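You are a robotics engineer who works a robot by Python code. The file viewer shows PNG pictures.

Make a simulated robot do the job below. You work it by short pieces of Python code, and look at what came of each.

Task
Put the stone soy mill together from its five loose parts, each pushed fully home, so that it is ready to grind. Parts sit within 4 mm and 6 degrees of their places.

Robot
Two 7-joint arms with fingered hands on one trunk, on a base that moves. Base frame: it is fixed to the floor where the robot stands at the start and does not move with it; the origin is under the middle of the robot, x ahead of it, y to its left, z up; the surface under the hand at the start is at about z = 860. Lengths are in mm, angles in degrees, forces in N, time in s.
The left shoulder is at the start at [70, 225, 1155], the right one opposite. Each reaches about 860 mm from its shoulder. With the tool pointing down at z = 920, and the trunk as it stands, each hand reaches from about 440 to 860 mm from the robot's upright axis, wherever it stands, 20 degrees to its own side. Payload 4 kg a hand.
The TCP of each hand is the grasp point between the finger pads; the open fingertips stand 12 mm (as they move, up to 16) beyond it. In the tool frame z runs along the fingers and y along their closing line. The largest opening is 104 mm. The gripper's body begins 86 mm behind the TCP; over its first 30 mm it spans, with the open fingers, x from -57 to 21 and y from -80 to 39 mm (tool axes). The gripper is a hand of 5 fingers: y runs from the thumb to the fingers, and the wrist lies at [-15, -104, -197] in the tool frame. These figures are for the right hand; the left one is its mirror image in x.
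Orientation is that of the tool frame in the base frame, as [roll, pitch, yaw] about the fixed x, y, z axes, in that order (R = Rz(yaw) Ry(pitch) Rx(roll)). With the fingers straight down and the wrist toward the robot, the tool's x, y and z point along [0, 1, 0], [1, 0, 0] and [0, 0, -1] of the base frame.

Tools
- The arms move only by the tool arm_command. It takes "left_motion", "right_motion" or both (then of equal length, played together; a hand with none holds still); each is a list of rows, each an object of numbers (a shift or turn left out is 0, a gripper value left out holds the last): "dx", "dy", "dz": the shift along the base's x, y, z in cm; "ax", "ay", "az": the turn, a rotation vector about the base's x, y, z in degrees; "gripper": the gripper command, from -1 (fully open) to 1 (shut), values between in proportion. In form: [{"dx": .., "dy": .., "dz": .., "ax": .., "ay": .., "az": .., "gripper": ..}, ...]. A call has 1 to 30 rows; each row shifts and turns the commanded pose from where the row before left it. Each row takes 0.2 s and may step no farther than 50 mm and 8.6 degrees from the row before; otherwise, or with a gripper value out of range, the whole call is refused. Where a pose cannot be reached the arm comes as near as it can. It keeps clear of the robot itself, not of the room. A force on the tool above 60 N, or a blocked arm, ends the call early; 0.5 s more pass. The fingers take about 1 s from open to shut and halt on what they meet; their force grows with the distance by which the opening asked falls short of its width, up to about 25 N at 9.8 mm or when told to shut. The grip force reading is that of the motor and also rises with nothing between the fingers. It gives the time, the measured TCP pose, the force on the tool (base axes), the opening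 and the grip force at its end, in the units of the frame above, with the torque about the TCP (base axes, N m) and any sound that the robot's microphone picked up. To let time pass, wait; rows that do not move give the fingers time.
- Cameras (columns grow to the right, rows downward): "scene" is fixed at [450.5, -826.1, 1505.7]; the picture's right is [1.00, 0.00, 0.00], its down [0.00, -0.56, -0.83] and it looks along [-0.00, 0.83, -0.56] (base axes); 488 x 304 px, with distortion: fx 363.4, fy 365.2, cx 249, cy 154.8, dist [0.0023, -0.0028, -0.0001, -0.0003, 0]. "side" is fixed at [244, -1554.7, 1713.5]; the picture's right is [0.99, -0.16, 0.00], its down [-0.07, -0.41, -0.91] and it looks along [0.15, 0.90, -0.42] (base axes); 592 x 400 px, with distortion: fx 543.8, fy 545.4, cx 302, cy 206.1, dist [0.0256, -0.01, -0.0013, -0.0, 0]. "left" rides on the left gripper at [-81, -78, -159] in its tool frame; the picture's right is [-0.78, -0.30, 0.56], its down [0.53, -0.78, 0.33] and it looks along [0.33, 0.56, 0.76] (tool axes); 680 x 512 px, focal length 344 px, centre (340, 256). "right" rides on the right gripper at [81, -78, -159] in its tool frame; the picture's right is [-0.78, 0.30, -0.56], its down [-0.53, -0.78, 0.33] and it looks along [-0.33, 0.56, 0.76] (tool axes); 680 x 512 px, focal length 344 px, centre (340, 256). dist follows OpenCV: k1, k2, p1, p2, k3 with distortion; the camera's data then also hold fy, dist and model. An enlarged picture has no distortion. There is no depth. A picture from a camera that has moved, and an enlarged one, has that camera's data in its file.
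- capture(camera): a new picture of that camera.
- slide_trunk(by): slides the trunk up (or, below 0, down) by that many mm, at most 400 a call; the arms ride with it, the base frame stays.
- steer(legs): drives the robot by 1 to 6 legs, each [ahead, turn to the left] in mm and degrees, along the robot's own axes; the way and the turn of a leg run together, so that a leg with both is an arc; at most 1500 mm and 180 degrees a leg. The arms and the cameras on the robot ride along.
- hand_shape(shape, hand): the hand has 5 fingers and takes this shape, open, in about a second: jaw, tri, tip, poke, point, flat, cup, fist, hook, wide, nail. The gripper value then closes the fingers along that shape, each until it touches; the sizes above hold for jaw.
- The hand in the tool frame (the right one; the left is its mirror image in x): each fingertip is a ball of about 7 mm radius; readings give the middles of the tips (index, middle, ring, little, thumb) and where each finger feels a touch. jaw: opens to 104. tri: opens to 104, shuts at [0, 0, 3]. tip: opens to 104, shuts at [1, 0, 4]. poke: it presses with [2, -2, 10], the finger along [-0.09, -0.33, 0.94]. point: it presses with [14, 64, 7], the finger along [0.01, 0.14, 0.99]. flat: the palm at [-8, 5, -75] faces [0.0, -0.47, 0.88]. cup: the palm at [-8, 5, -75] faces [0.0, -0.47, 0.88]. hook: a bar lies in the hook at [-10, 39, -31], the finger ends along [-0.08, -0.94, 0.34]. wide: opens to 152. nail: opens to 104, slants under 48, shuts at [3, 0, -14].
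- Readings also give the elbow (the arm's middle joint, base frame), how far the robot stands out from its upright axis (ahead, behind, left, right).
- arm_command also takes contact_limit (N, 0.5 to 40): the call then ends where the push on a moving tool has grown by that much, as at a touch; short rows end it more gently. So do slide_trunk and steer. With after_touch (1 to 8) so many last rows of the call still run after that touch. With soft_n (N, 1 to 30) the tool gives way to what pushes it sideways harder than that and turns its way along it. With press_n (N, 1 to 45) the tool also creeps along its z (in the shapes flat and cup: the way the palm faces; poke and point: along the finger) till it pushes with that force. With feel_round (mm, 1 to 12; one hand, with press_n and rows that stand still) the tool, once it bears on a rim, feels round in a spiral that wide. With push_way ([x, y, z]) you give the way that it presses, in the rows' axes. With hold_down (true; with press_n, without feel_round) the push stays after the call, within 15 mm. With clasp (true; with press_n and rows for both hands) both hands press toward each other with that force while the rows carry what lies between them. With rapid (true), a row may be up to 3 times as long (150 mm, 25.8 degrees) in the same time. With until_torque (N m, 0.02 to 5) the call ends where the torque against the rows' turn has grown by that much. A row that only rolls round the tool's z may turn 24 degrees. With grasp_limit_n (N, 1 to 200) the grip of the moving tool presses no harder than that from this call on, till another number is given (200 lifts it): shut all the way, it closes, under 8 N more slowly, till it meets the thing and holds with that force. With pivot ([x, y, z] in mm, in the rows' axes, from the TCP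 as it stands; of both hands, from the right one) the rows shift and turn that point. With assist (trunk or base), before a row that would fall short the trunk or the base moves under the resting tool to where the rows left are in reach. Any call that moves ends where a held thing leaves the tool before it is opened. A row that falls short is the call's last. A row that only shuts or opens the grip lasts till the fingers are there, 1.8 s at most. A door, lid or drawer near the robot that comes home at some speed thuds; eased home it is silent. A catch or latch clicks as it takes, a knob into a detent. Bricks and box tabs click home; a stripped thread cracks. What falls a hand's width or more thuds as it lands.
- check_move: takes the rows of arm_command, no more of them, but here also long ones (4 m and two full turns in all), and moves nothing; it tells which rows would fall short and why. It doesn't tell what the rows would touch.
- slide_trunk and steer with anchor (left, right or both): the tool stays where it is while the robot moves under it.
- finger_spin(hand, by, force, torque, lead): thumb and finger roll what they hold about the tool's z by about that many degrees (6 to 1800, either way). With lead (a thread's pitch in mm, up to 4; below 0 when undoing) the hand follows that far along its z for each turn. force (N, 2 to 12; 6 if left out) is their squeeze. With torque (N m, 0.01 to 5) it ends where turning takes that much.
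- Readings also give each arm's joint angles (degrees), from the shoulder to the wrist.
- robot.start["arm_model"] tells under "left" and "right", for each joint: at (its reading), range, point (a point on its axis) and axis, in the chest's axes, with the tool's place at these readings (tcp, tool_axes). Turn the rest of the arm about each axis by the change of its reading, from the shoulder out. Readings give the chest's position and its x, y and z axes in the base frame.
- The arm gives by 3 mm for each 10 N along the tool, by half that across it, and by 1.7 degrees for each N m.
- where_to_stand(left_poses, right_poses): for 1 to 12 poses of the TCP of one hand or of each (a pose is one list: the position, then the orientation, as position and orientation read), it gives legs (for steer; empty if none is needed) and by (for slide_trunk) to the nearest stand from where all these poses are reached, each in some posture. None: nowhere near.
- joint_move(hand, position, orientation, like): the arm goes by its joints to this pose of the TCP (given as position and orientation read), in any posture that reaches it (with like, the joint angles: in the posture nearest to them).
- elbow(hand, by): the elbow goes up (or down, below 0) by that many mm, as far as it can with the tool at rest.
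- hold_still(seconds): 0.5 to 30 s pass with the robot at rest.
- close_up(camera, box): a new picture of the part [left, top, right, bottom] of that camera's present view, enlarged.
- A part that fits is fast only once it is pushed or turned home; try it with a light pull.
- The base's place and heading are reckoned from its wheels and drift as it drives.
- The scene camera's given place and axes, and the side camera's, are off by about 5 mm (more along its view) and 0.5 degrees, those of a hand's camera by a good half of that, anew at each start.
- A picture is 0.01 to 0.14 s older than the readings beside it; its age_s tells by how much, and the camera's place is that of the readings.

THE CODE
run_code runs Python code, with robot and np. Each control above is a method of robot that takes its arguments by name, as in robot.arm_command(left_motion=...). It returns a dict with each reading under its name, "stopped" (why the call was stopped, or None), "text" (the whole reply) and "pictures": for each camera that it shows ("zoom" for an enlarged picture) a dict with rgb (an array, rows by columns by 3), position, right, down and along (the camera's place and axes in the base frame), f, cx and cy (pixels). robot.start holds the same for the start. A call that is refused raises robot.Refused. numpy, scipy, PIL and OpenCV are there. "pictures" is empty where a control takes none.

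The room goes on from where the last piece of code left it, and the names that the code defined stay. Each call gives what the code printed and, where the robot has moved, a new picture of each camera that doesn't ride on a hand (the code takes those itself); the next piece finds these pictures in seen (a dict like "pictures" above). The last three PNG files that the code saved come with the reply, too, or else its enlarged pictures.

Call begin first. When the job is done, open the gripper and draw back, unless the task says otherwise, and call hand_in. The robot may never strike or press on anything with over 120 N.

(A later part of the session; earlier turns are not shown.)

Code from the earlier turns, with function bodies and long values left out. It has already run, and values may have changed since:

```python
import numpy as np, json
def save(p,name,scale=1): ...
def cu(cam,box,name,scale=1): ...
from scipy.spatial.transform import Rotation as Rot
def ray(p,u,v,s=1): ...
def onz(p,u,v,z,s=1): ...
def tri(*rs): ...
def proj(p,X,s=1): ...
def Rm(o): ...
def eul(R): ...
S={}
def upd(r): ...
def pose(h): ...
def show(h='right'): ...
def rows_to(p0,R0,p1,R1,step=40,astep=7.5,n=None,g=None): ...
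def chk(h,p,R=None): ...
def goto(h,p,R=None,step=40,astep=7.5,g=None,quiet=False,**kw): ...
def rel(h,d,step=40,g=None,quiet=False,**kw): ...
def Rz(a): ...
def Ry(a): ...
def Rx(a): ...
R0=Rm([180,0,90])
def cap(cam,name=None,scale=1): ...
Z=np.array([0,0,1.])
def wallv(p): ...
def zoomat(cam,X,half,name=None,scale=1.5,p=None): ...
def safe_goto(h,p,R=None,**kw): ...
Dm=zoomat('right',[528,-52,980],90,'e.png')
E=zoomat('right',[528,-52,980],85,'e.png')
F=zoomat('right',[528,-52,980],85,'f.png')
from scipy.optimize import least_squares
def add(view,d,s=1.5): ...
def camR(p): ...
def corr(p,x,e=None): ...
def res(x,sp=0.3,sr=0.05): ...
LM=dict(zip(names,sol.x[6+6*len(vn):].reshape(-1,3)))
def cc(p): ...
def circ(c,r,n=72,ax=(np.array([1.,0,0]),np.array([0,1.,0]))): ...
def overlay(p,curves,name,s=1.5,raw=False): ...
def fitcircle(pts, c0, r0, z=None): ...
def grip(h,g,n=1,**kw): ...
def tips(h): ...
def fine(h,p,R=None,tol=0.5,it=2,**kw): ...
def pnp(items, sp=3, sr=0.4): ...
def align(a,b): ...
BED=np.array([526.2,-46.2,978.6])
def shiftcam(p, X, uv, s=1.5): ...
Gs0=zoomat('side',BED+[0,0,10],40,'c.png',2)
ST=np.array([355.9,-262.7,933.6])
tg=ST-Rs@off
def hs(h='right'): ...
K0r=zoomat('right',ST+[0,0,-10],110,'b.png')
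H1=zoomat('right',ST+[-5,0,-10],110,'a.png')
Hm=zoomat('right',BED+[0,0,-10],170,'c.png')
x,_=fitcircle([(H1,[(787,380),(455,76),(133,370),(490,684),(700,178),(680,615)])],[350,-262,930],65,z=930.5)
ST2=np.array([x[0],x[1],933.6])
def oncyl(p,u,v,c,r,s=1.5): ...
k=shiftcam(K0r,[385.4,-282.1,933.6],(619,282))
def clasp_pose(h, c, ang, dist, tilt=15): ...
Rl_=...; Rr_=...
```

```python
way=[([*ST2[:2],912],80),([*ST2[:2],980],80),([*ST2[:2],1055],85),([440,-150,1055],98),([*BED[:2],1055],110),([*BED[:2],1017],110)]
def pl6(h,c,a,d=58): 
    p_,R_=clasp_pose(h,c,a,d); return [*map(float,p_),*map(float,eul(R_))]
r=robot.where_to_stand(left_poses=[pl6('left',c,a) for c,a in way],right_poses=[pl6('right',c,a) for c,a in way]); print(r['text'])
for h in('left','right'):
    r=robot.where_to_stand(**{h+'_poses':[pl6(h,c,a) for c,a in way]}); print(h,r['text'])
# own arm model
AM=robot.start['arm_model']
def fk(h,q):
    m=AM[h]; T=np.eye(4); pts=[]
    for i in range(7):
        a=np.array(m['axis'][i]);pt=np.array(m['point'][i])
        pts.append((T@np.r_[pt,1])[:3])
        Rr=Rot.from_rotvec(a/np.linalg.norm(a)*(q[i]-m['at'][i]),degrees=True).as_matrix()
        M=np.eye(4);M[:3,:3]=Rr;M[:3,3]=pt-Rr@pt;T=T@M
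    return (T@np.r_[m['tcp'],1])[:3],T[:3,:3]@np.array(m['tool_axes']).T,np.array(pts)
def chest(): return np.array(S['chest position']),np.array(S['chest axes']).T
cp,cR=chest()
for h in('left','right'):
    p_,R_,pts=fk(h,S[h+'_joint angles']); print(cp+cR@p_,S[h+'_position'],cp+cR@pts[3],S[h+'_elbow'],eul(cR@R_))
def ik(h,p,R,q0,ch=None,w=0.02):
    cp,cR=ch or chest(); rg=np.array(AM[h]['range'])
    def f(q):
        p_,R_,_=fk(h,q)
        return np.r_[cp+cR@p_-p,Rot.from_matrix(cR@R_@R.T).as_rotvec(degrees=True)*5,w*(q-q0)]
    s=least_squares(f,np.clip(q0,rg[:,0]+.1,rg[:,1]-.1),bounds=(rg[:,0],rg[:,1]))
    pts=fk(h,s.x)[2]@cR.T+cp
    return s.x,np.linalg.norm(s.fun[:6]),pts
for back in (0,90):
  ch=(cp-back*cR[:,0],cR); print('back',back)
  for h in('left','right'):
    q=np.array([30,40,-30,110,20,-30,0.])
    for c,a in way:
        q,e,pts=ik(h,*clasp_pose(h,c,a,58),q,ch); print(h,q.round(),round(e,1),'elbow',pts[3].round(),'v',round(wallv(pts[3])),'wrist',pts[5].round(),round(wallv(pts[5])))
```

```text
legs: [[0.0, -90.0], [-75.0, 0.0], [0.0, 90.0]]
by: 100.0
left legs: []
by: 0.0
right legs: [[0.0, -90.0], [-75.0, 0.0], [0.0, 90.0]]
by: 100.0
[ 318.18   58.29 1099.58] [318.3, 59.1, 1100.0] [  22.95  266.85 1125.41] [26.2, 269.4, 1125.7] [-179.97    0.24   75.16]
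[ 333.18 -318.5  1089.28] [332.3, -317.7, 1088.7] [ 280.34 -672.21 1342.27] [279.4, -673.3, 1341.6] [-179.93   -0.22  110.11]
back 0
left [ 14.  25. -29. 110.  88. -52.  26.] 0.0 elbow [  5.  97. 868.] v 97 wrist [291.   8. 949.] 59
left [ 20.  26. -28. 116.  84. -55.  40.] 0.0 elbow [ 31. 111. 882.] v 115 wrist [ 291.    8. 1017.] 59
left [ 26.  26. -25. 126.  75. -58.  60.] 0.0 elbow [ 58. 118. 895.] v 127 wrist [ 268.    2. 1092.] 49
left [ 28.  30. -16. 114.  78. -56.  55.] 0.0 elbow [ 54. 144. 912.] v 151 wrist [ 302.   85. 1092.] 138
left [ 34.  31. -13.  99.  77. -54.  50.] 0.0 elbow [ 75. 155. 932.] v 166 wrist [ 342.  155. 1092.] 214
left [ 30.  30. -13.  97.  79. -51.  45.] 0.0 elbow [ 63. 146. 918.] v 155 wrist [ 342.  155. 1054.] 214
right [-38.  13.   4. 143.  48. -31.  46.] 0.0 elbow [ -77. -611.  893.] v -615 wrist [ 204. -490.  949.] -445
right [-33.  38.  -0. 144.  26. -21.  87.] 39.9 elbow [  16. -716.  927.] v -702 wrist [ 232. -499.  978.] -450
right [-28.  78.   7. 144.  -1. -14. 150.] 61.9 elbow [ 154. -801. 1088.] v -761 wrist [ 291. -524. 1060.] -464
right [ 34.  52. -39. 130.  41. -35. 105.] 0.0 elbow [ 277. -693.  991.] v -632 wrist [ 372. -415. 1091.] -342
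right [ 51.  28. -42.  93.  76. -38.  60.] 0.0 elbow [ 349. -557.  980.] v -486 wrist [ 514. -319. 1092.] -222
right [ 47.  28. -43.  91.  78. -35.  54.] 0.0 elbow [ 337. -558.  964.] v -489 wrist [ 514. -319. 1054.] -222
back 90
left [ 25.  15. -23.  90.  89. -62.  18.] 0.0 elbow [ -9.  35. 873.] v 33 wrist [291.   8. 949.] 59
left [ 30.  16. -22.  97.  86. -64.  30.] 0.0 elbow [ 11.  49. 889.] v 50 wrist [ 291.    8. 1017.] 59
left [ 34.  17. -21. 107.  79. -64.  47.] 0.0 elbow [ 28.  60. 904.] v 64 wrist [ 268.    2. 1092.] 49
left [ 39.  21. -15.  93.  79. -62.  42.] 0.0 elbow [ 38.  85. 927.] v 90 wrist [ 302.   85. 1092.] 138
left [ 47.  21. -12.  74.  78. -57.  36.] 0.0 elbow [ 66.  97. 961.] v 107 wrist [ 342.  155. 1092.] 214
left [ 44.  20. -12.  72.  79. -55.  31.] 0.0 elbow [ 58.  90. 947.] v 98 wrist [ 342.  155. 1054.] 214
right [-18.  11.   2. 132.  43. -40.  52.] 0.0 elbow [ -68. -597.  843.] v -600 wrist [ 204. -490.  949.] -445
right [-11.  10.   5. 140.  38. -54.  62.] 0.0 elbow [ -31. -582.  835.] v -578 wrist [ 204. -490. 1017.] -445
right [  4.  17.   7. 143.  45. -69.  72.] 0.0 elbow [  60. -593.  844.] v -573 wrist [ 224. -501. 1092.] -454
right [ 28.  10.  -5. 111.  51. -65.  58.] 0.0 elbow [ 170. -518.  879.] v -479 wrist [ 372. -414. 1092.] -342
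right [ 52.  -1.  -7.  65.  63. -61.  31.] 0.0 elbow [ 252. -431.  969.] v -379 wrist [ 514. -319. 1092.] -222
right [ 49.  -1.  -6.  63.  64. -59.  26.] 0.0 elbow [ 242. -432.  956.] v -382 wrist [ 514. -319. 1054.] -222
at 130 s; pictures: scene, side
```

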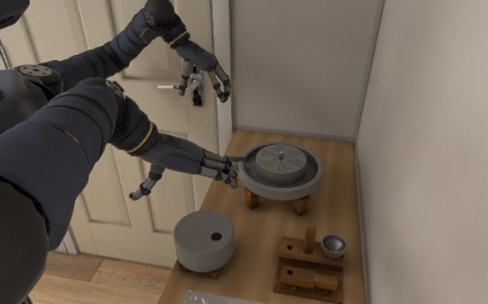

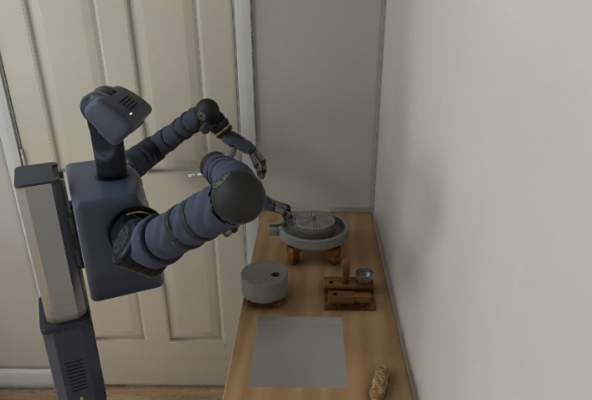

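```python
r=upd(robot.steer(legs=[[-110,0]])); print(r['stopped'],r['robot x, y, heading'])
r=upd(robot.slide_trunk(by=50)); print(r['stopped'],r['chest position'])
for h in('left','right'):
    upd(robot.hand_shape(shape='tri',hand=h))
r=upd(robot.arm_command(left_motion=[{'gripper':-0.385},{}],right_motion=[{'gripper':-0.385},{}]))
print(S['left_fingertips'],S['right_fingertips'],S['left_finger_gap'])
show('left');show('right')
for h in('right','left'):
    p_,R_=clasp_pose(h,[*ST2[:2],1060],90,95)
    r=chk(h,p_,R_)
```

```text
None [-159.5, -318.7, 16.2]
None [-156.0, -321.0, 1205.6]
[[-9.1, 43.4, 3.7], [8.8, 42.3, 4.2], [25.4, -7.6, -55.0], [37.0, -7.2, -61.0], [-0.7, -42.4, 3.1]] [[8.3, 42.9, 3.6], [-9.5, 42.6, 4.2], [-25.1, -6.3, -54.5], [-37.1, -8.2, -61.7], [-0.2, -43.8, 2.7]] 72.5
left t 136.2 pos [212.3, 28.0, 1150.3] ori [179.9, 0.2, 75.1] F [0.2, 0.1, -0.1] T [0.03, 0.03, -0.02] gap 72.5 gf 0.0 stop None
right t 136.2 pos [227.3, -349.2, 1137.8] ori [-179.8, -0.1, 110.0] F [0.3, 0.0, 0.6] T [-0.01, 0.0, 0.01] gap 73.6 gf 0.1 stop None
right hand would fall short: row 1, 2, 3 (row 1: joint 4 at its end (1 is at the shoulder); short by 5.0 mm and 3.0 degrees; another posture of the arm reaches the last pose; with assist the robot looks for a place from which the rows are in reach)
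right fingertips at the last pose, as now bent (base frame): [[394.0, -348.0, 1068.0], [394.0, -353.0, 1052.0], [344.0, -414.0, 1051.0], [343.0, -424.0, 1042.0], [307.0, -351.0, 1061.0]]
every row is in reach
left fingertips at the last pose, as now bent (base frame): [[393.0, -171.0, 1068.0], [393.0, -167.0, 1051.0], [343.0, -106.0, 1051.0], [342.0, -97.0, 1041.0], [307.0, -168.0, 1060.0]]
at 136 s; pictures: scene, side
```

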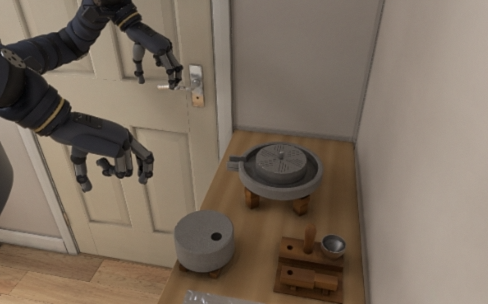

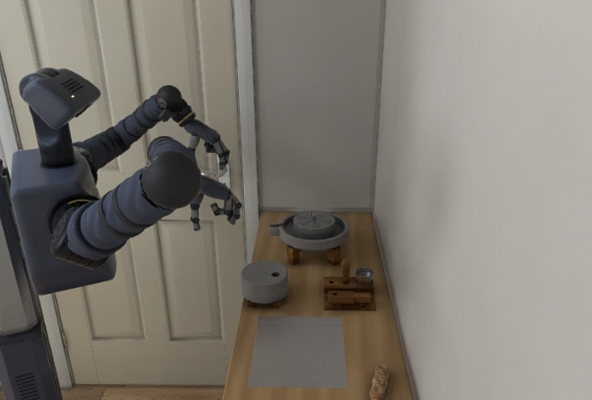

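```python
safe_goto('right',[390,-320,1110],Rz(25)@R0)
J1=zoomat('right',[555,-300,890],110,'a.png')
J2=zoomat('right',BED,100,'b.png')
J3=zoomat('right',ST2,110,'c.png')
overlay(J1,[LM[k][None] for k in('c1','c2','c3','c4','r1','r2','hole','p0')],'a.png')
overlay(J2,[LM[k][None] for k in LM if k[0]=='g'],'b.png')
overlay(J3,[circ([*ST2[:2],930.5],65.4)],'c.png')
```

```text
right t 137.8 pos [391.1, -321.8, 1111.6] ori [180.0, 0.1, 114.8] F [0.1, -1.6, -0.1] T [0.04, -0.08, -0.01] gap 73.9 gf 0.0 stop None
  elbow [221.6, -675.7, 1355.5] joints [128.8, 45.2, -118.0, 116.4, 80.6, -60.8, 65.5]
at 138 s; pictures: scene, side, a.png, b.png, c.png
```

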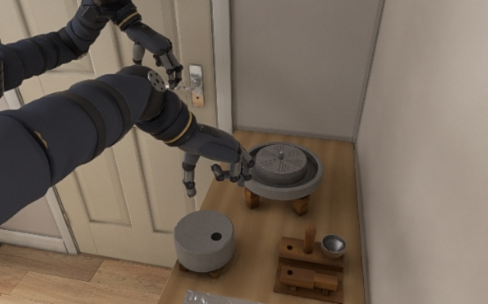

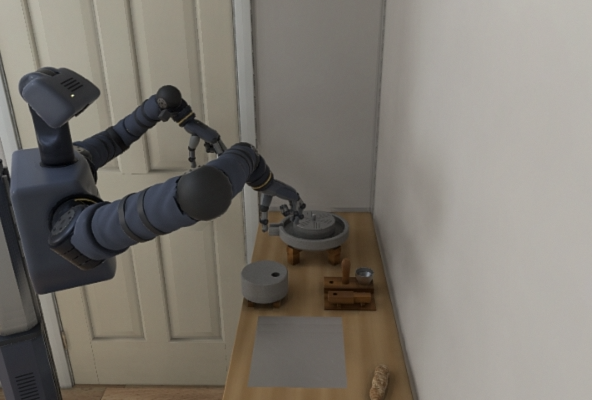

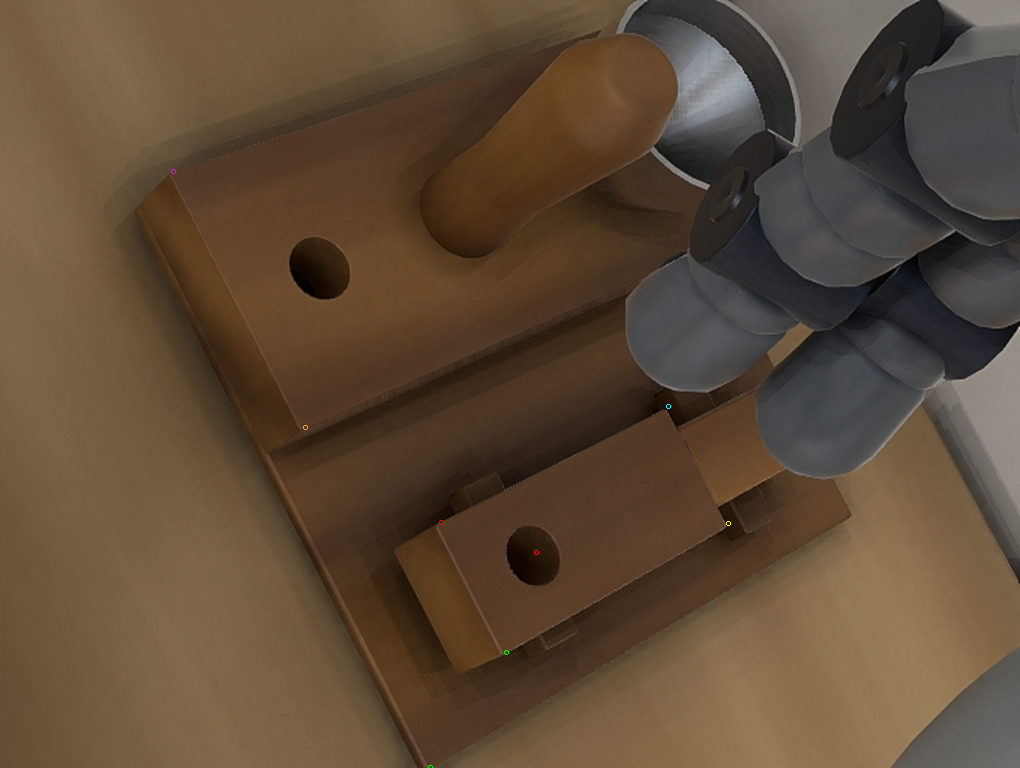

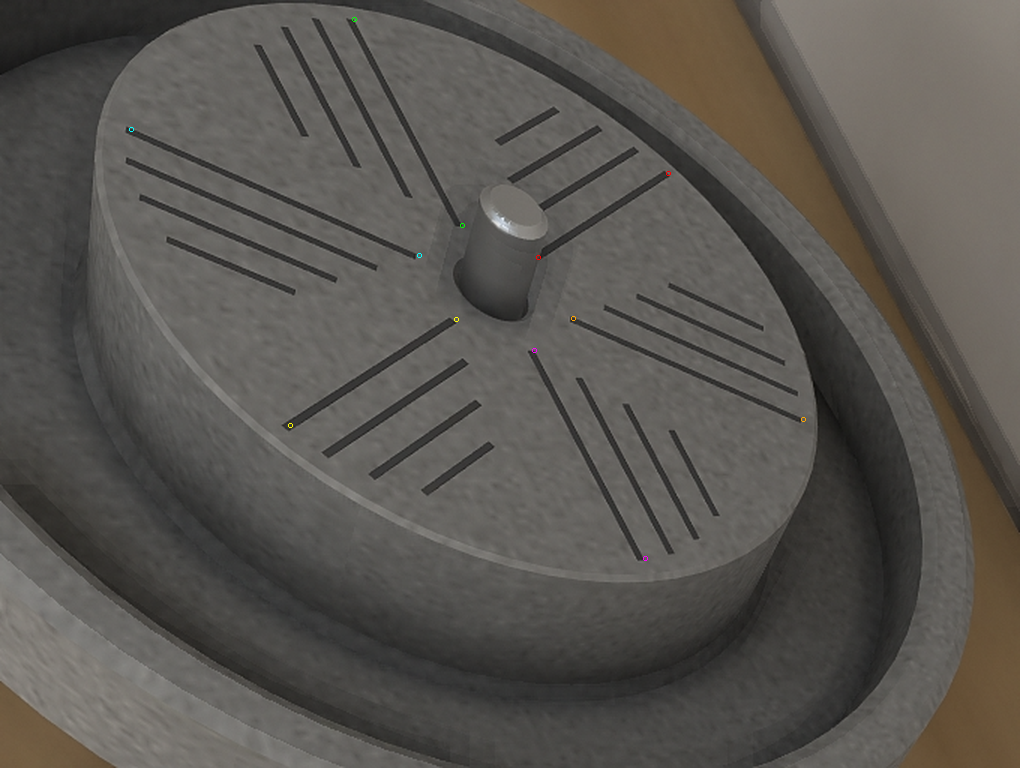

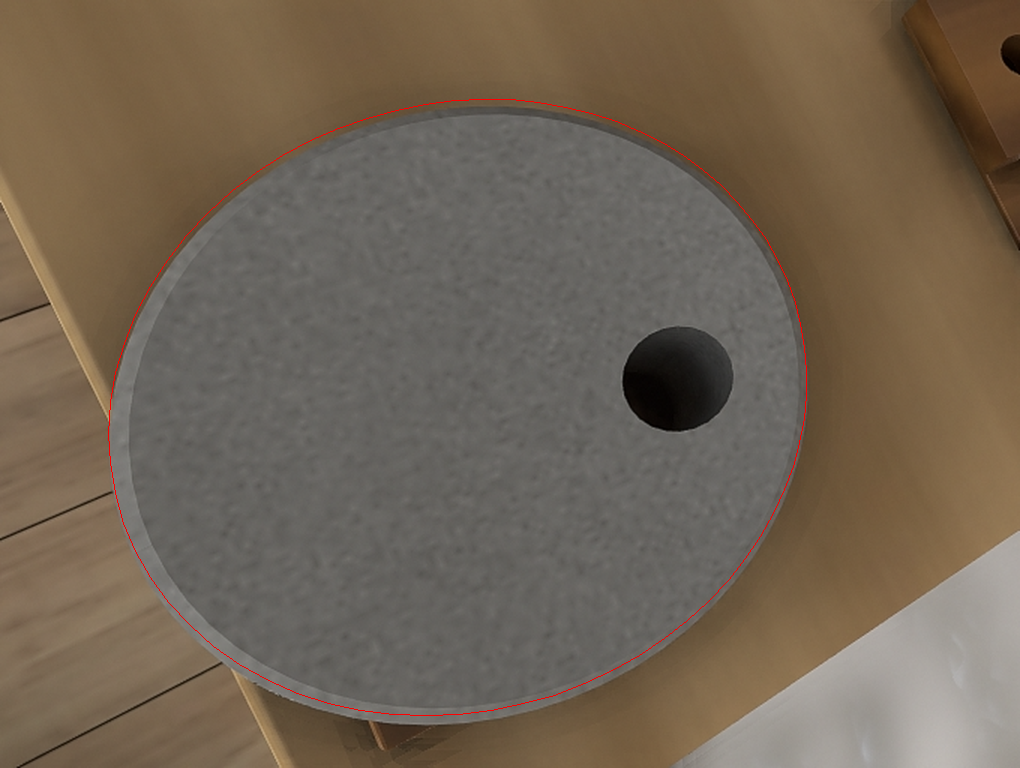

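```python
x,_=fitcircle([(J3,[(806,385),(490,106),(110,435),(420,725),(700,620),(720,185),(200,227)])],[350,-262,930],65,z=930.5); print('stone',x,_)
ST2=np.array([x[0],x[1],933.6])
AX=86
safe_goto('right',*clasp_pose('right',[ST2[0]+25,ST2[1],1040],AX,95),astep=6)
safe_goto('left',*clasp_pose('left',[ST2[0],ST2[1],1060],AX,95),astep=6,step=30)
print(wallv(S['left_elbow']))
```

```text
stone [ 349.58 -260.45   65.53] [-0.65 -0.26 -0.17  0.1   0.23  0.62  0.11]
right t 141.7 pos [365.8, -355.6, 1040.3] ori [179.5, -74.8, 86.5] F [0.2, 0.2, -0.1] T [-0.03, -0.04, 0.02] gap 73.9 gf 0.2 stop None
  elbow [110.6, -810.4, 1143.9] joints [31.6, 79.1, -55.5, 130.5, -18.5, -18.2, 170.3]
left t 144.9 pos [356.2, -164.5, 1058.3] ori [-179.5, 74.7, 86.2] F [0.4, 0.3, 0.2] T [0.01, -0.02, 0.02] gap 72.5 gf 0.0 stop None
  elbow [-14.2, 139.9, 1005.6] joints [41.2, 34.3, -39.0, 98.2, 100.9, -45.6, 34.1]
135.13400000000001
at 145 s; pictures: scene, side
```

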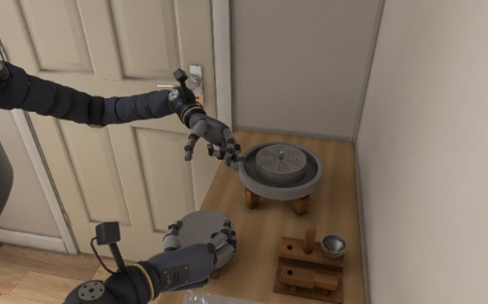

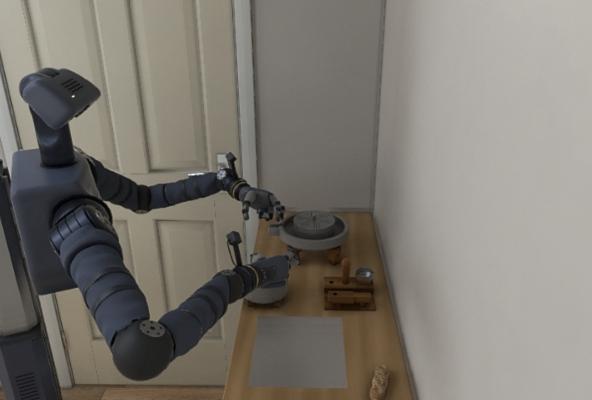

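```python
r=upd(robot.elbow(hand='right',by=-170)); print(r['stopped'],r['right_elbow'],r['right_joint angles']); show('right')
def both_rows(targets,step=30,astep=5,n=None):
    # targets: dict hand->(p,R)
    N=n or max(len(rows_to(*pose(h),*t,step,astep)) for h,t in targets.items())
    return {h+'_motion':rows_to(*pose(h),*t,n=N) for h,t in targets.items()}
def cl(c,a,d,tilt=15): return {h:clasp_pose(h,c,a,d,tilt) for h in('left','right')}
print(robot.check_move(**both_rows(cl([*ST2[:2],912],AX,76)))['text'])
```

```text
None [38.8, -751.8, 980.0] [-5.5, 46.9, -1.8, 130.4, 51.3, -32.4, 80.0]
right t 146.9 pos [365.6, -355.2, 1040.6] ori [179.9, -74.9, 86.1] F [0.6, -0.2, 0.7] T [0.0, -0.02, -0.01] gap 73.9 gf 0.0 stop None
every row is in reach
left fingertips at the last pose, as now bent (base frame): [[398.0, -195.0, 921.0], [399.0, -190.0, 903.0], [353.0, -126.0, 903.0], [352.0, -117.0, 893.0], [312.0, -186.0, 912.0]]
right fingertips at the last pose, as now bent (base frame): [[388.0, -332.0, 918.0], [388.0, -337.0, 902.0], [333.0, -394.0, 901.0], [332.0, -404.0, 892.0], [301.0, -329.0, 911.0]]
at 147 s; pictures: scene, side
```

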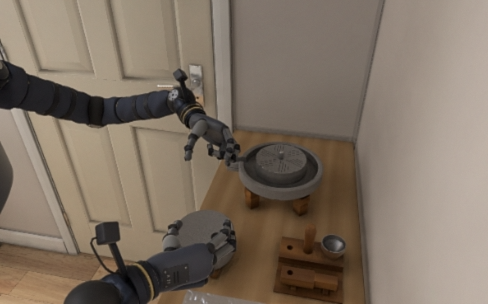

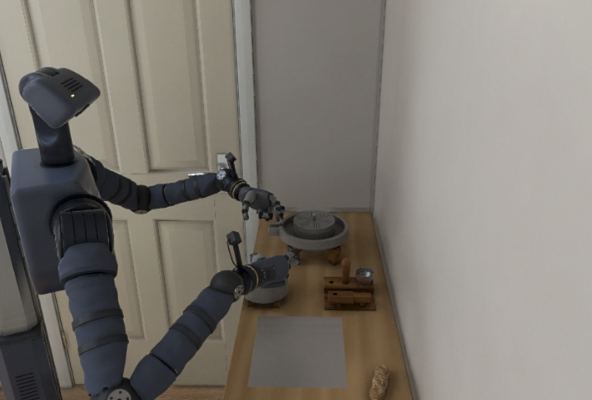

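```python
def both(targets,step=30,astep=5,**kw):
    r=upd(robot.arm_command(**both_rows(targets,step,astep),**kw))
    for h in targets: show(h); print('   elbow',S[h+'_elbow'],S[h+'_joint angles'])
    return r
r=both(cl([*ST2[:2],985],AX,76),step=15)
if not r['stopped']:
    r=both(cl([*ST2[:2],940],AX,76),step=10,contact_limit=5)
zoomat('side',ST2+[0,40,0],200,'a.png',2);
cap('left','l.png');cap('right','r.png');
```

```text
left t 148.6 pos [355.8, -183.4, 986.4] ori [179.9, 75.1, 86.0] F [-0.4, 0.6, -0.1] T [-0.03, 0.0, 0.0] gap 72.5 gf 0.0 stop None
   elbow [-26.0, 114.5, 975.0] [34.3, 30.8, -41.0, 93.8, 101.7, -41.4, 23.6]
right t 148.6 pos [344.6, -334.8, 985.5] ori [179.5, -74.9, 86.5] F [0.0, 0.0, 0.3] T [-0.01, 0.01, -0.01] gap 73.9 gf 0.0 stop None
   elbow [5.6, -729.7, 956.4] [-10.5, 40.6, -7.1, 128.2, 44.4, -26.9, 75.7]
left t 150.9 pos [355.1, -184.6, 938.9] ori [179.9, 75.1, 86.1] F [0.0, 0.3, -0.4] T [0.0, -0.02, 0.0] gap 72.5 gf 0.0 stop None
   elbow [-35.0, 98.6, 958.1] [30.1, 27.9, -39.7, 88.5, 104.1, -42.0, 14.3]
right t 150.9 pos [345.6, -337.2, 940.7] ori [179.6, -75.5, 86.4] F [-0.7, -0.1, 0.1] T [0.02, 0.02, 0.0] gap 73.9 gf 0.0 stop None
   elbow [1.0, -737.0, 960.5] [-12.5, 41.7, -11.7, 122.2, 46.4, -17.4, 71.1]
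at 151 s; pictures: scene, side, a.png, l.png, r.png
```

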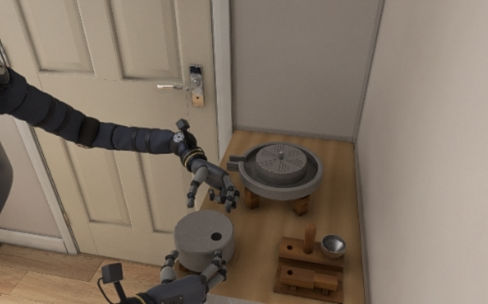

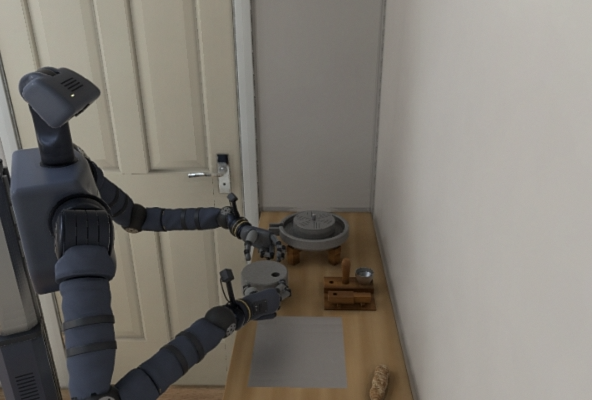

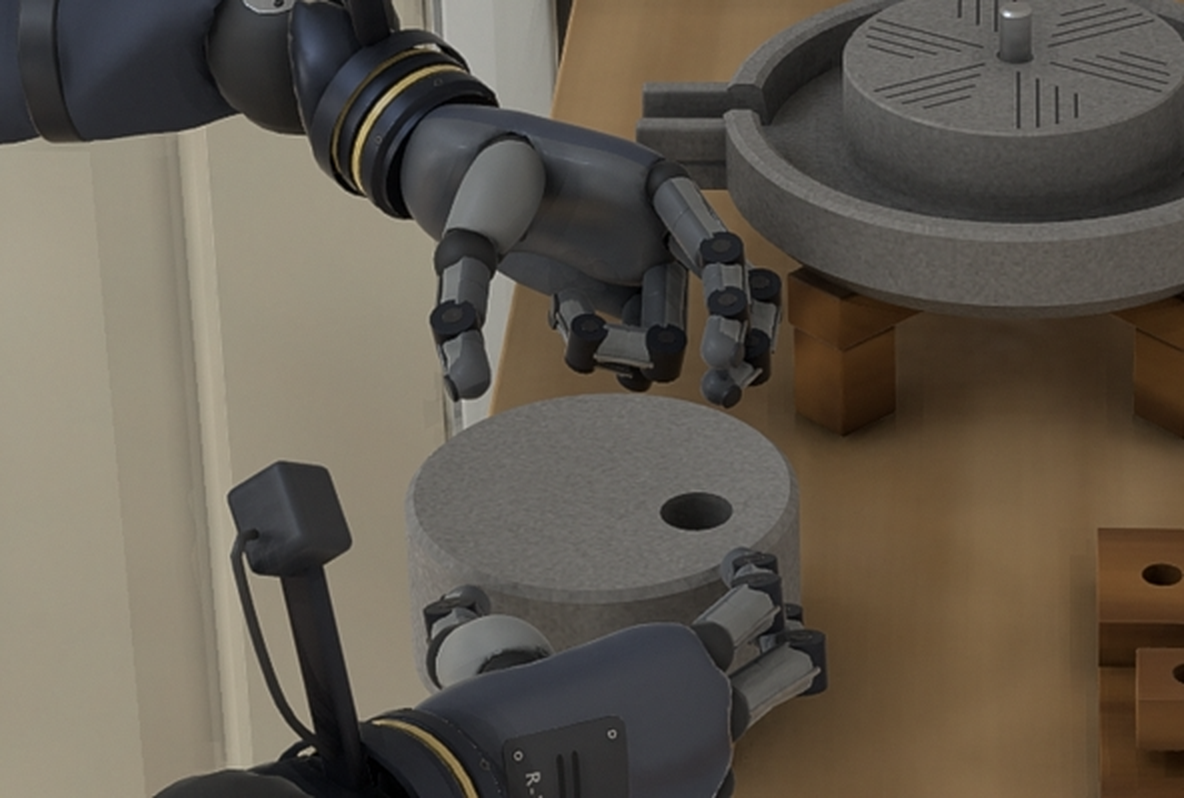

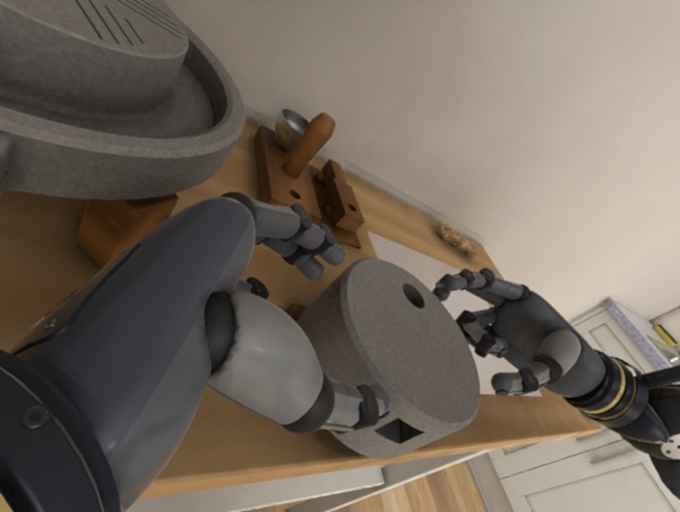

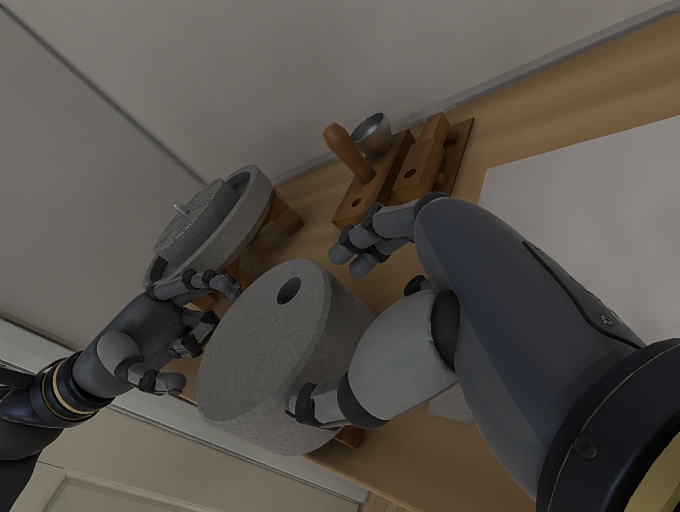

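```python
r=upd(robot.elbow(hand='right',by=-50)); print(r['stopped'],r['right_elbow'],r['right_joint angles'])
r=both(cl([*ST2[:2],911],AX,74),step=6,contact_limit=5)
if not r['stopped']:
    r=both(cl([*ST2[:2],911],AX,64),step=4,contact_limit=5)
for h in('left','right'):
    t=tips(h)[[0,1,4]]; print(h,np.hypot(*(t[:,:2]-ST2[:2]).T)-72,t[:,2],np.degrees(np.arctan2(t[:,1]-ST2[1],t[:,0]-ST2[0])))
zoomat('side',ST2+[0,0,-20],170,'a.png',2);
cap('left','l.png');cap('right','r.png');
```

```text
None [-45.3, -659.6, 910.5] [-14.5, 23.5, 1.0, 122.2, 61.3, -33.5, 44.3]
left t 153.6 pos [355.7, -187.9, 912.4] ori [-179.4, 74.8, 86.4] F [0.4, -0.6, -0.1] T [-0.01, 0.02, -0.02] gap 72.5 gf 0.0 stop None
   elbow [-38.1, 83.6, 949.1] [28.4, 25.8, -39.1, 84.8, 105.3, -43.0, 8.9]
right t 153.6 pos [344.3, -333.9, 909.9] ori [179.3, -75.0, 86.8] F [-1.0, 0.4, -0.8] T [-0.01, -0.03, 0.02] gap 73.9 gf 0.0 stop None
   elbow [-46.2, -662.3, 911.7] [-15.3, 24.0, -1.8, 118.1, 64.6, -28.9, 38.7]
left t 154.6 pos [353.3, -197.5, 911.4] ori [-179.8, 74.8, 86.1] F [-0.3, 0.2, 0.1] T [0.0, 0.05, 0.02] gap 72.6 gf 0.0 stop None
   elbow [-41.2, 85.3, 945.0] [28.1, 25.4, -39.8, 85.6, 104.1, -41.8, 9.8]
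right t 154.6 pos [345.8, -323.5, 910.2] ori [-178.6, -74.9, 84.5] F [-0.8, 0.3, 0.4] T [-0.01, -0.04, -0.02] gap 73.9 gf 0.1 stop None
   elbow [-43.9, -650.2, 905.8] [-14.1, 22.0, -2.3, 118.3, 61.0, -30.7, 41.1]
left [-0.75  2.55  2.77] [919.17 902.26 910.74] [ 49.17  51.61 122.9 ]
right [0.25 3.29 2.32] [917.   899.66 909.58] [ -56.9   -59.02 -129.52]
at 155 s; pictures: scene, side, a.png, l.png, r.png
```

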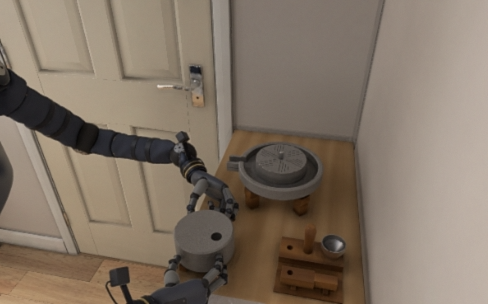

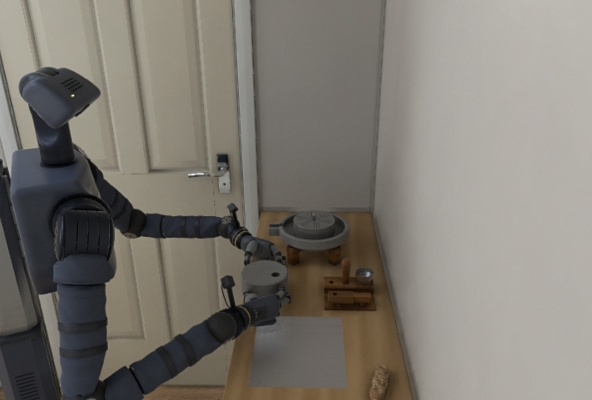

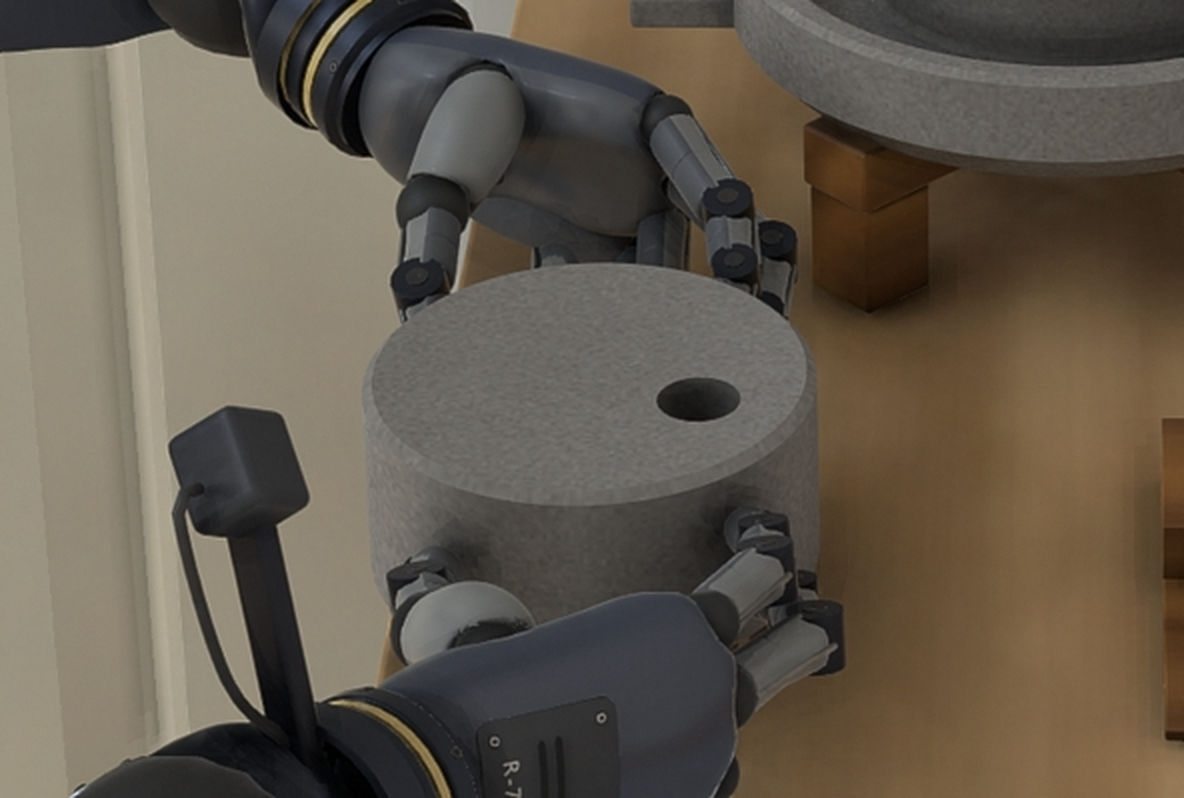

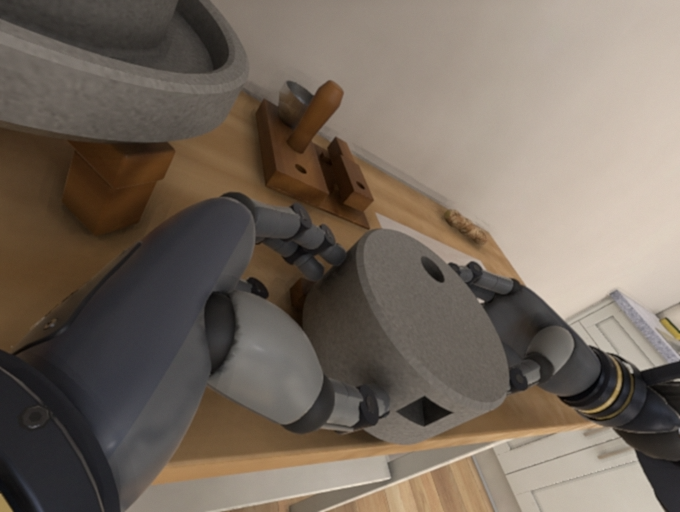

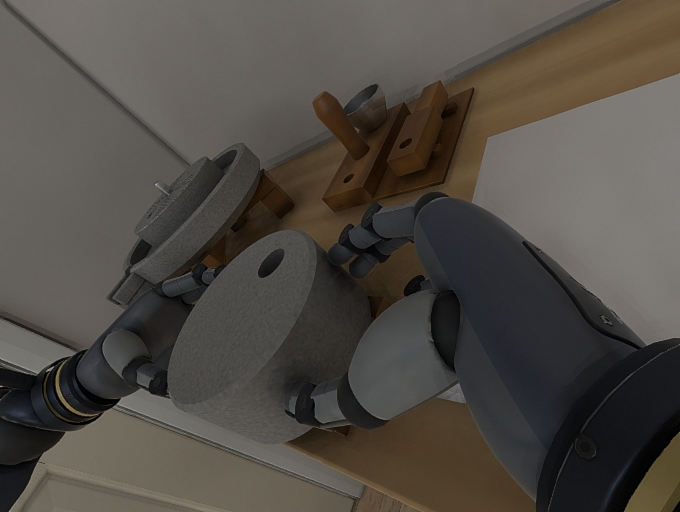

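```python
CM=np.array([*ST2[:2],911.])
def clasp(rows,f,c=None,**kw):
    pl_,pr_=pose('left')[0],pose('right')[0]
    c=(pl_+pr_)/2 if c is None else c
    return upd(robot.arm_command(left_motion=rows,right_motion=rows,clasp=True,press_n=f,pivot=[float(v) for v in c-pr_],**kw))
r=clasp([{}]*8,15); hs('left'); hs('right')
if not r['stopped']:
    r=clasp([{}]*8,30); hs('left'); hs('right')
print(r['text'])
zoomat('side',ST2+[0,0,-20],170,'a.png',2);
cap('left','l.png');cap('right','r.png');
```

```text
t 156.7 pos [354.7, -202.8, 911.6] [-179.4, 74.6, 87.6] F [2.0, 14.9, -0.7] mean [1.55, 10.65, -0.16] T [-0.05, 0.04, 0.32] gap 71.1 gf 0.1
  tips [[-8.2, 44.7, 3.8], [8.2, 44.2, 3.4], [25.4, -7.6, -55.0], [37.0, -7.2, -61.0], [1.0, -45.2, 1.6]] 
  touch [[-9.2, 41.8, 6.7], None, None, None, [-1.0, -41.0, 6.3]]
t 156.7 pos [347.5, -318.6, 911.4] [-178.5, -74.7, 84.0] F [-0.6, -16.0, -0.5] mean [-0.49, -11.9, 0.45] T [0.09, 0.0, -0.2] gap 75.2 gf 5.1
  tips [[7.9, 45.1, 4.1], [-9.5, 42.6, 4.2], [-24.1, -6.8, -60.3], [-35.9, -7.8, -67.5], [-0.7, -45.3, 3.0]] 
  touch [[8.6, 42.8, 6.8], [-5.4, 43.6, 12.2], None, None, [0.4, -42.8, 7.2]]
t 158.8 pos [355.2, -206.0, 913.4] [-179.6, 74.3, 87.3] F [1.5, 27.2, 1.9] mean [1.54, 25.26, 1.54] T [0.1, 0.14, -0.02] gap 73.5 gf 5.0
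  tips [[-7.9, 47.1, 3.5], [10.8, 43.8, 3.6], [24.9, -6.1, -61.7], [37.7, -6.9, -66.9], [2.8, -45.8, 1.7]] 
  touch [[-8.8, 43.8, 7.1], [6.2, 43.4, 10.9], None, None, [1.8, -43.6, 6.3]]
t 158.8 pos [348.9, -314.8, 910.9] [-178.6, -74.7, 83.9] F [-3.4, -31.2, 2.2] mean [-2.21, -28.94, 1.51] T [-0.02, 0.16, -0.05] gap 74.0 gf 5.3
  tips [[7.0, 45.7, 3.4], [-9.1, 45.4, 4.4], [-24.8, -5.4, -61.8], [-36.0, -6.2, -66.9], [-3.1, -46.7, 1.8]] 
  touch [[7.6, 42.4, 6.8], [-4.6, 44.5, 11.2], None, None, [-2.3, -43.8, 6.0]]
time_s: 158.8
left_position: [355.2, -206.0, 913.4]
left_orientation: [-179.6, 74.3, 87.3]
left_contact_force: [1.5, 27.2, 1.9]
left_mean force: [1.54, 25.26, 1.54]
left_ft_torque: [0.1, 0.14, -0.02]
left_finger_gap: 73.5
left_finger_force: 5.0
left_shape: tri
left_fingertips: [[-7.9, 47.1, 3.5], [10.8, 43.8, 3.6], [24.9, -6.1, -61.7], [37.7, -6.9, -66.9], [2.8, -45.8, 1.7]]
left_touch: [[-8.8, 43.8, 7.1], [6.2, 43.4, 10.9], -, -, [1.8, -43.6, 6.3]]
left_joint angles: [28.4, 25.1, -40.9, 86.6, 101.7, -39.9, 12.5]
left_elbow: [-37.2, 81.8, 945.5]
right_position: [348.9, -314.8, 910.9]
right_orientation: [-178.6, -74.7, 83.9]
right_contact_force: [-3.4, -31.2, 2.2]
right_mean force: [-2.21, -28.94, 1.51]
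right_ft_torque: [-0.02, 0.16, -0.05]
right_finger_gap: 74.0
right_finger_force: 5.3
right_shape: tri
right_fingertips: [[7.0, 45.7, 3.4], [-9.1, 45.4, 4.4], [-24.8, -5.4, -61.8], [-36.0, -6.2, -66.9], [-3.1, -46.7, 1.8]]
right_touch: [[7.6, 42.4, 6.8], [-4.6, 44.5, 11.2], -, -, [-2.3, -43.8, 6.0]]
right_joint angles: [-12.8, 19.5, -2.8, 118.3, 56.6, -32.0, 43.3]
right_elbow: [-44.3, -636.2, 898.3]
left joints allow a turn about the tool's z of: [90.0, -160.0]
right joints allow a turn about the tool's z of: [140.0, -10.0]
trunk travel left (down, up): [-702.0, 238.0]
robot x, y, heading: [-159.4, -318.7, 16.2]
stands out: [606.0, 270.0, 433.0, 400.0]
chest position: [-157.6, -323.0, 1205.9]
chest axes: [[0.9607, 0.2777, 0.0004], [-0.2777, 0.9607, 0.0006], [-0.0003, -0.0007, 1.0]]
stops so far: 2
at 159 s; pictures: scene, side, a.png, l.png, r.png
```

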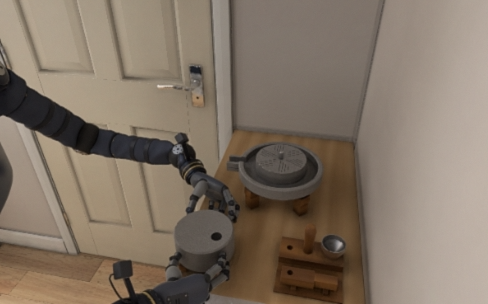

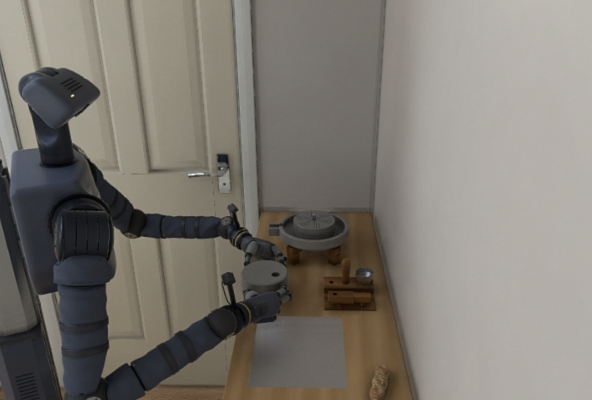

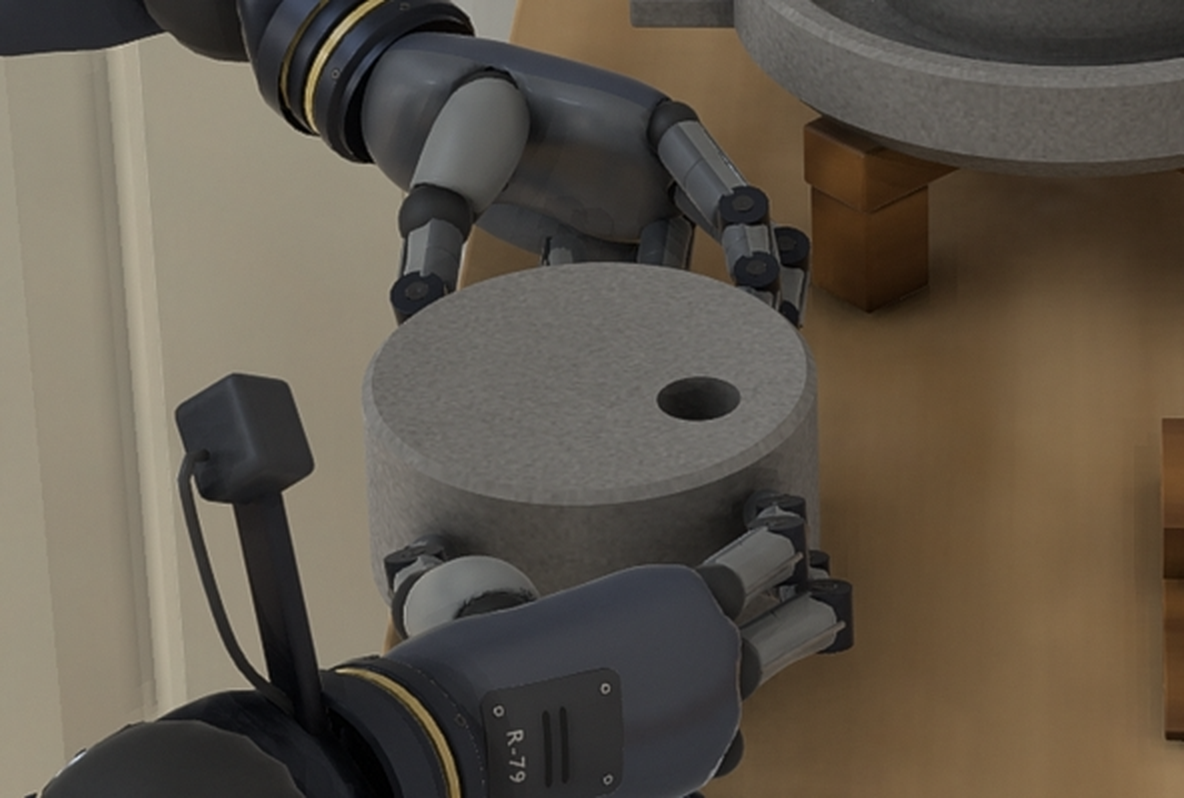

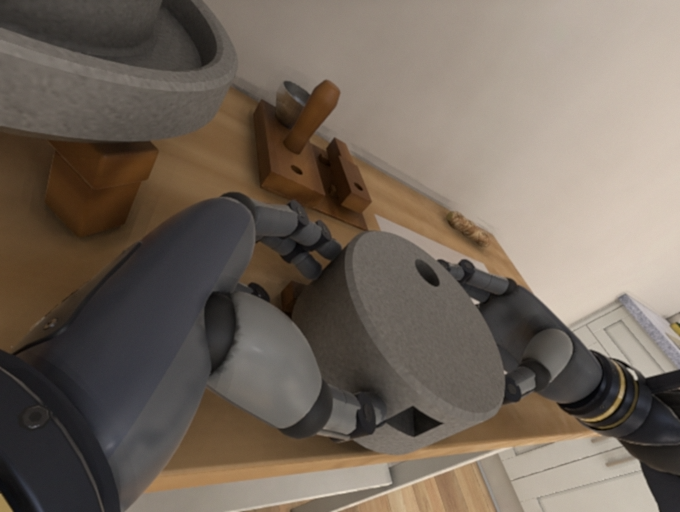

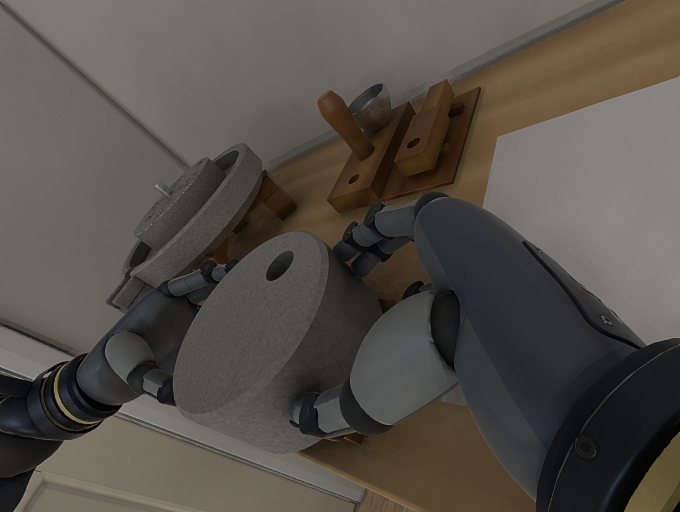

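```python
def cs():
    print('t',S['time_s'],'stop',S['stopped'])
    for h in('left','right'): print(' ',h,S[h+'_position'],S[h+'_orientation'],'F',S.get(h+'_mean force',S[h+'_contact_force']),'T',S[h+'_ft_torque'],'gap',S[h+'_finger_gap'],'touch',S.get(h+'_touch'))
Q0=zoomat('right',ST2+[0,0,-20],110)
for i in range(4):
    r=clasp([{'dz':0.2},{'dz':0.2},{},{},{}],32); cs()
    if r['stopped']: break
Q1=zoomat('right',ST2+[0,0,-10],110,'b.png')
zoomat('side',ST2+[0,0,-20],170,'a.png',2);
```

```text
t 159.9 stop None
  left [356.9, -205.9, 912.5] [-179.1, 74.0, 88.1] F [0.81, 29.41, -1.76] T [0.17, 0.24, 0.07] gap 74.3 touch [[-7.7, 43.8, 7.6], [5.5, 42.8, 11.6], None, None, [3.4, -44.5, 6.5]]
  right [347.4, -314.3, 913.5] [-177.0, -74.3, 82.3] F [-2.57, -33.21, -1.55] T [-0.05, 0.24, -0.09] gap 74.1 touch [[6.7, 43.1, 7.2], [-5.8, 44.8, 11.5], None, None, [-4.2, -44.4, 5.5]]
t 161.2 stop None
  left [357.3, -204.8, 916.0] [-178.0, 73.9, 89.4] F [1.14, 30.73, -5.56] T [0.25, 0.22, 0.28] gap 74.4 touch [[-7.7, 44.3, 6.8], [7.6, 44.2, 11.0], None, None, [4.4, -42.6, 6.6]]
  right [348.7, -312.3, 916.3] [-177.5, -74.1, 82.5] F [-2.83, -31.73, -4.81] T [-0.07, 0.2, -0.2] gap 74.3 touch [[7.6, 45.0, 7.0], [-5.5, 45.3, 11.1], None, None, [-6.2, -43.2, 5.4]]
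t 162.6 stop None
  left [356.9, -205.2, 917.6] [-178.3, 73.5, 89.1] F [0.6, 31.36, -7.15] T [0.23, 0.11, 0.32] gap 74.8 touch [[-8.3, 44.1, 7.3], [7.1, 44.3, 10.7], None, None, [7.7, -42.8, 5.7]]
  right [349.1, -311.3, 918.6] [-177.8, -74.0, 82.8] F [-2.52, -31.4, -6.98] T [-0.12, 0.12, -0.29] gap 75.1 touch [[6.4, 43.6, 6.6], [-7.2, 45.2, 11.9], None, None, [-8.0, -43.8, 4.9]]
t 163.8 stop None
  left [357.0, -206.0, 919.6] [-178.3, 73.5, 89.1] F [2.36, 30.56, -9.78] T [0.33, 0.12, 0.29] gap 74.6 touch [[-7.8, 44.0, 6.8], [7.3, 43.6, 10.1], None, None, [8.7, -43.0, 4.6]]
  right [349.2, -309.1, 922.6] [-178.4, -73.8, 83.5] F [-2.55, -30.15, -6.78] T [-0.19, 0.01, -0.23] gap 76.6 touch [[7.1, 44.3, 5.0], [-7.1, 45.2, 9.6], None, None, [-9.9, -45.2, 5.0]]
at 164 s; pictures: scene, side, b.png, a.png
```

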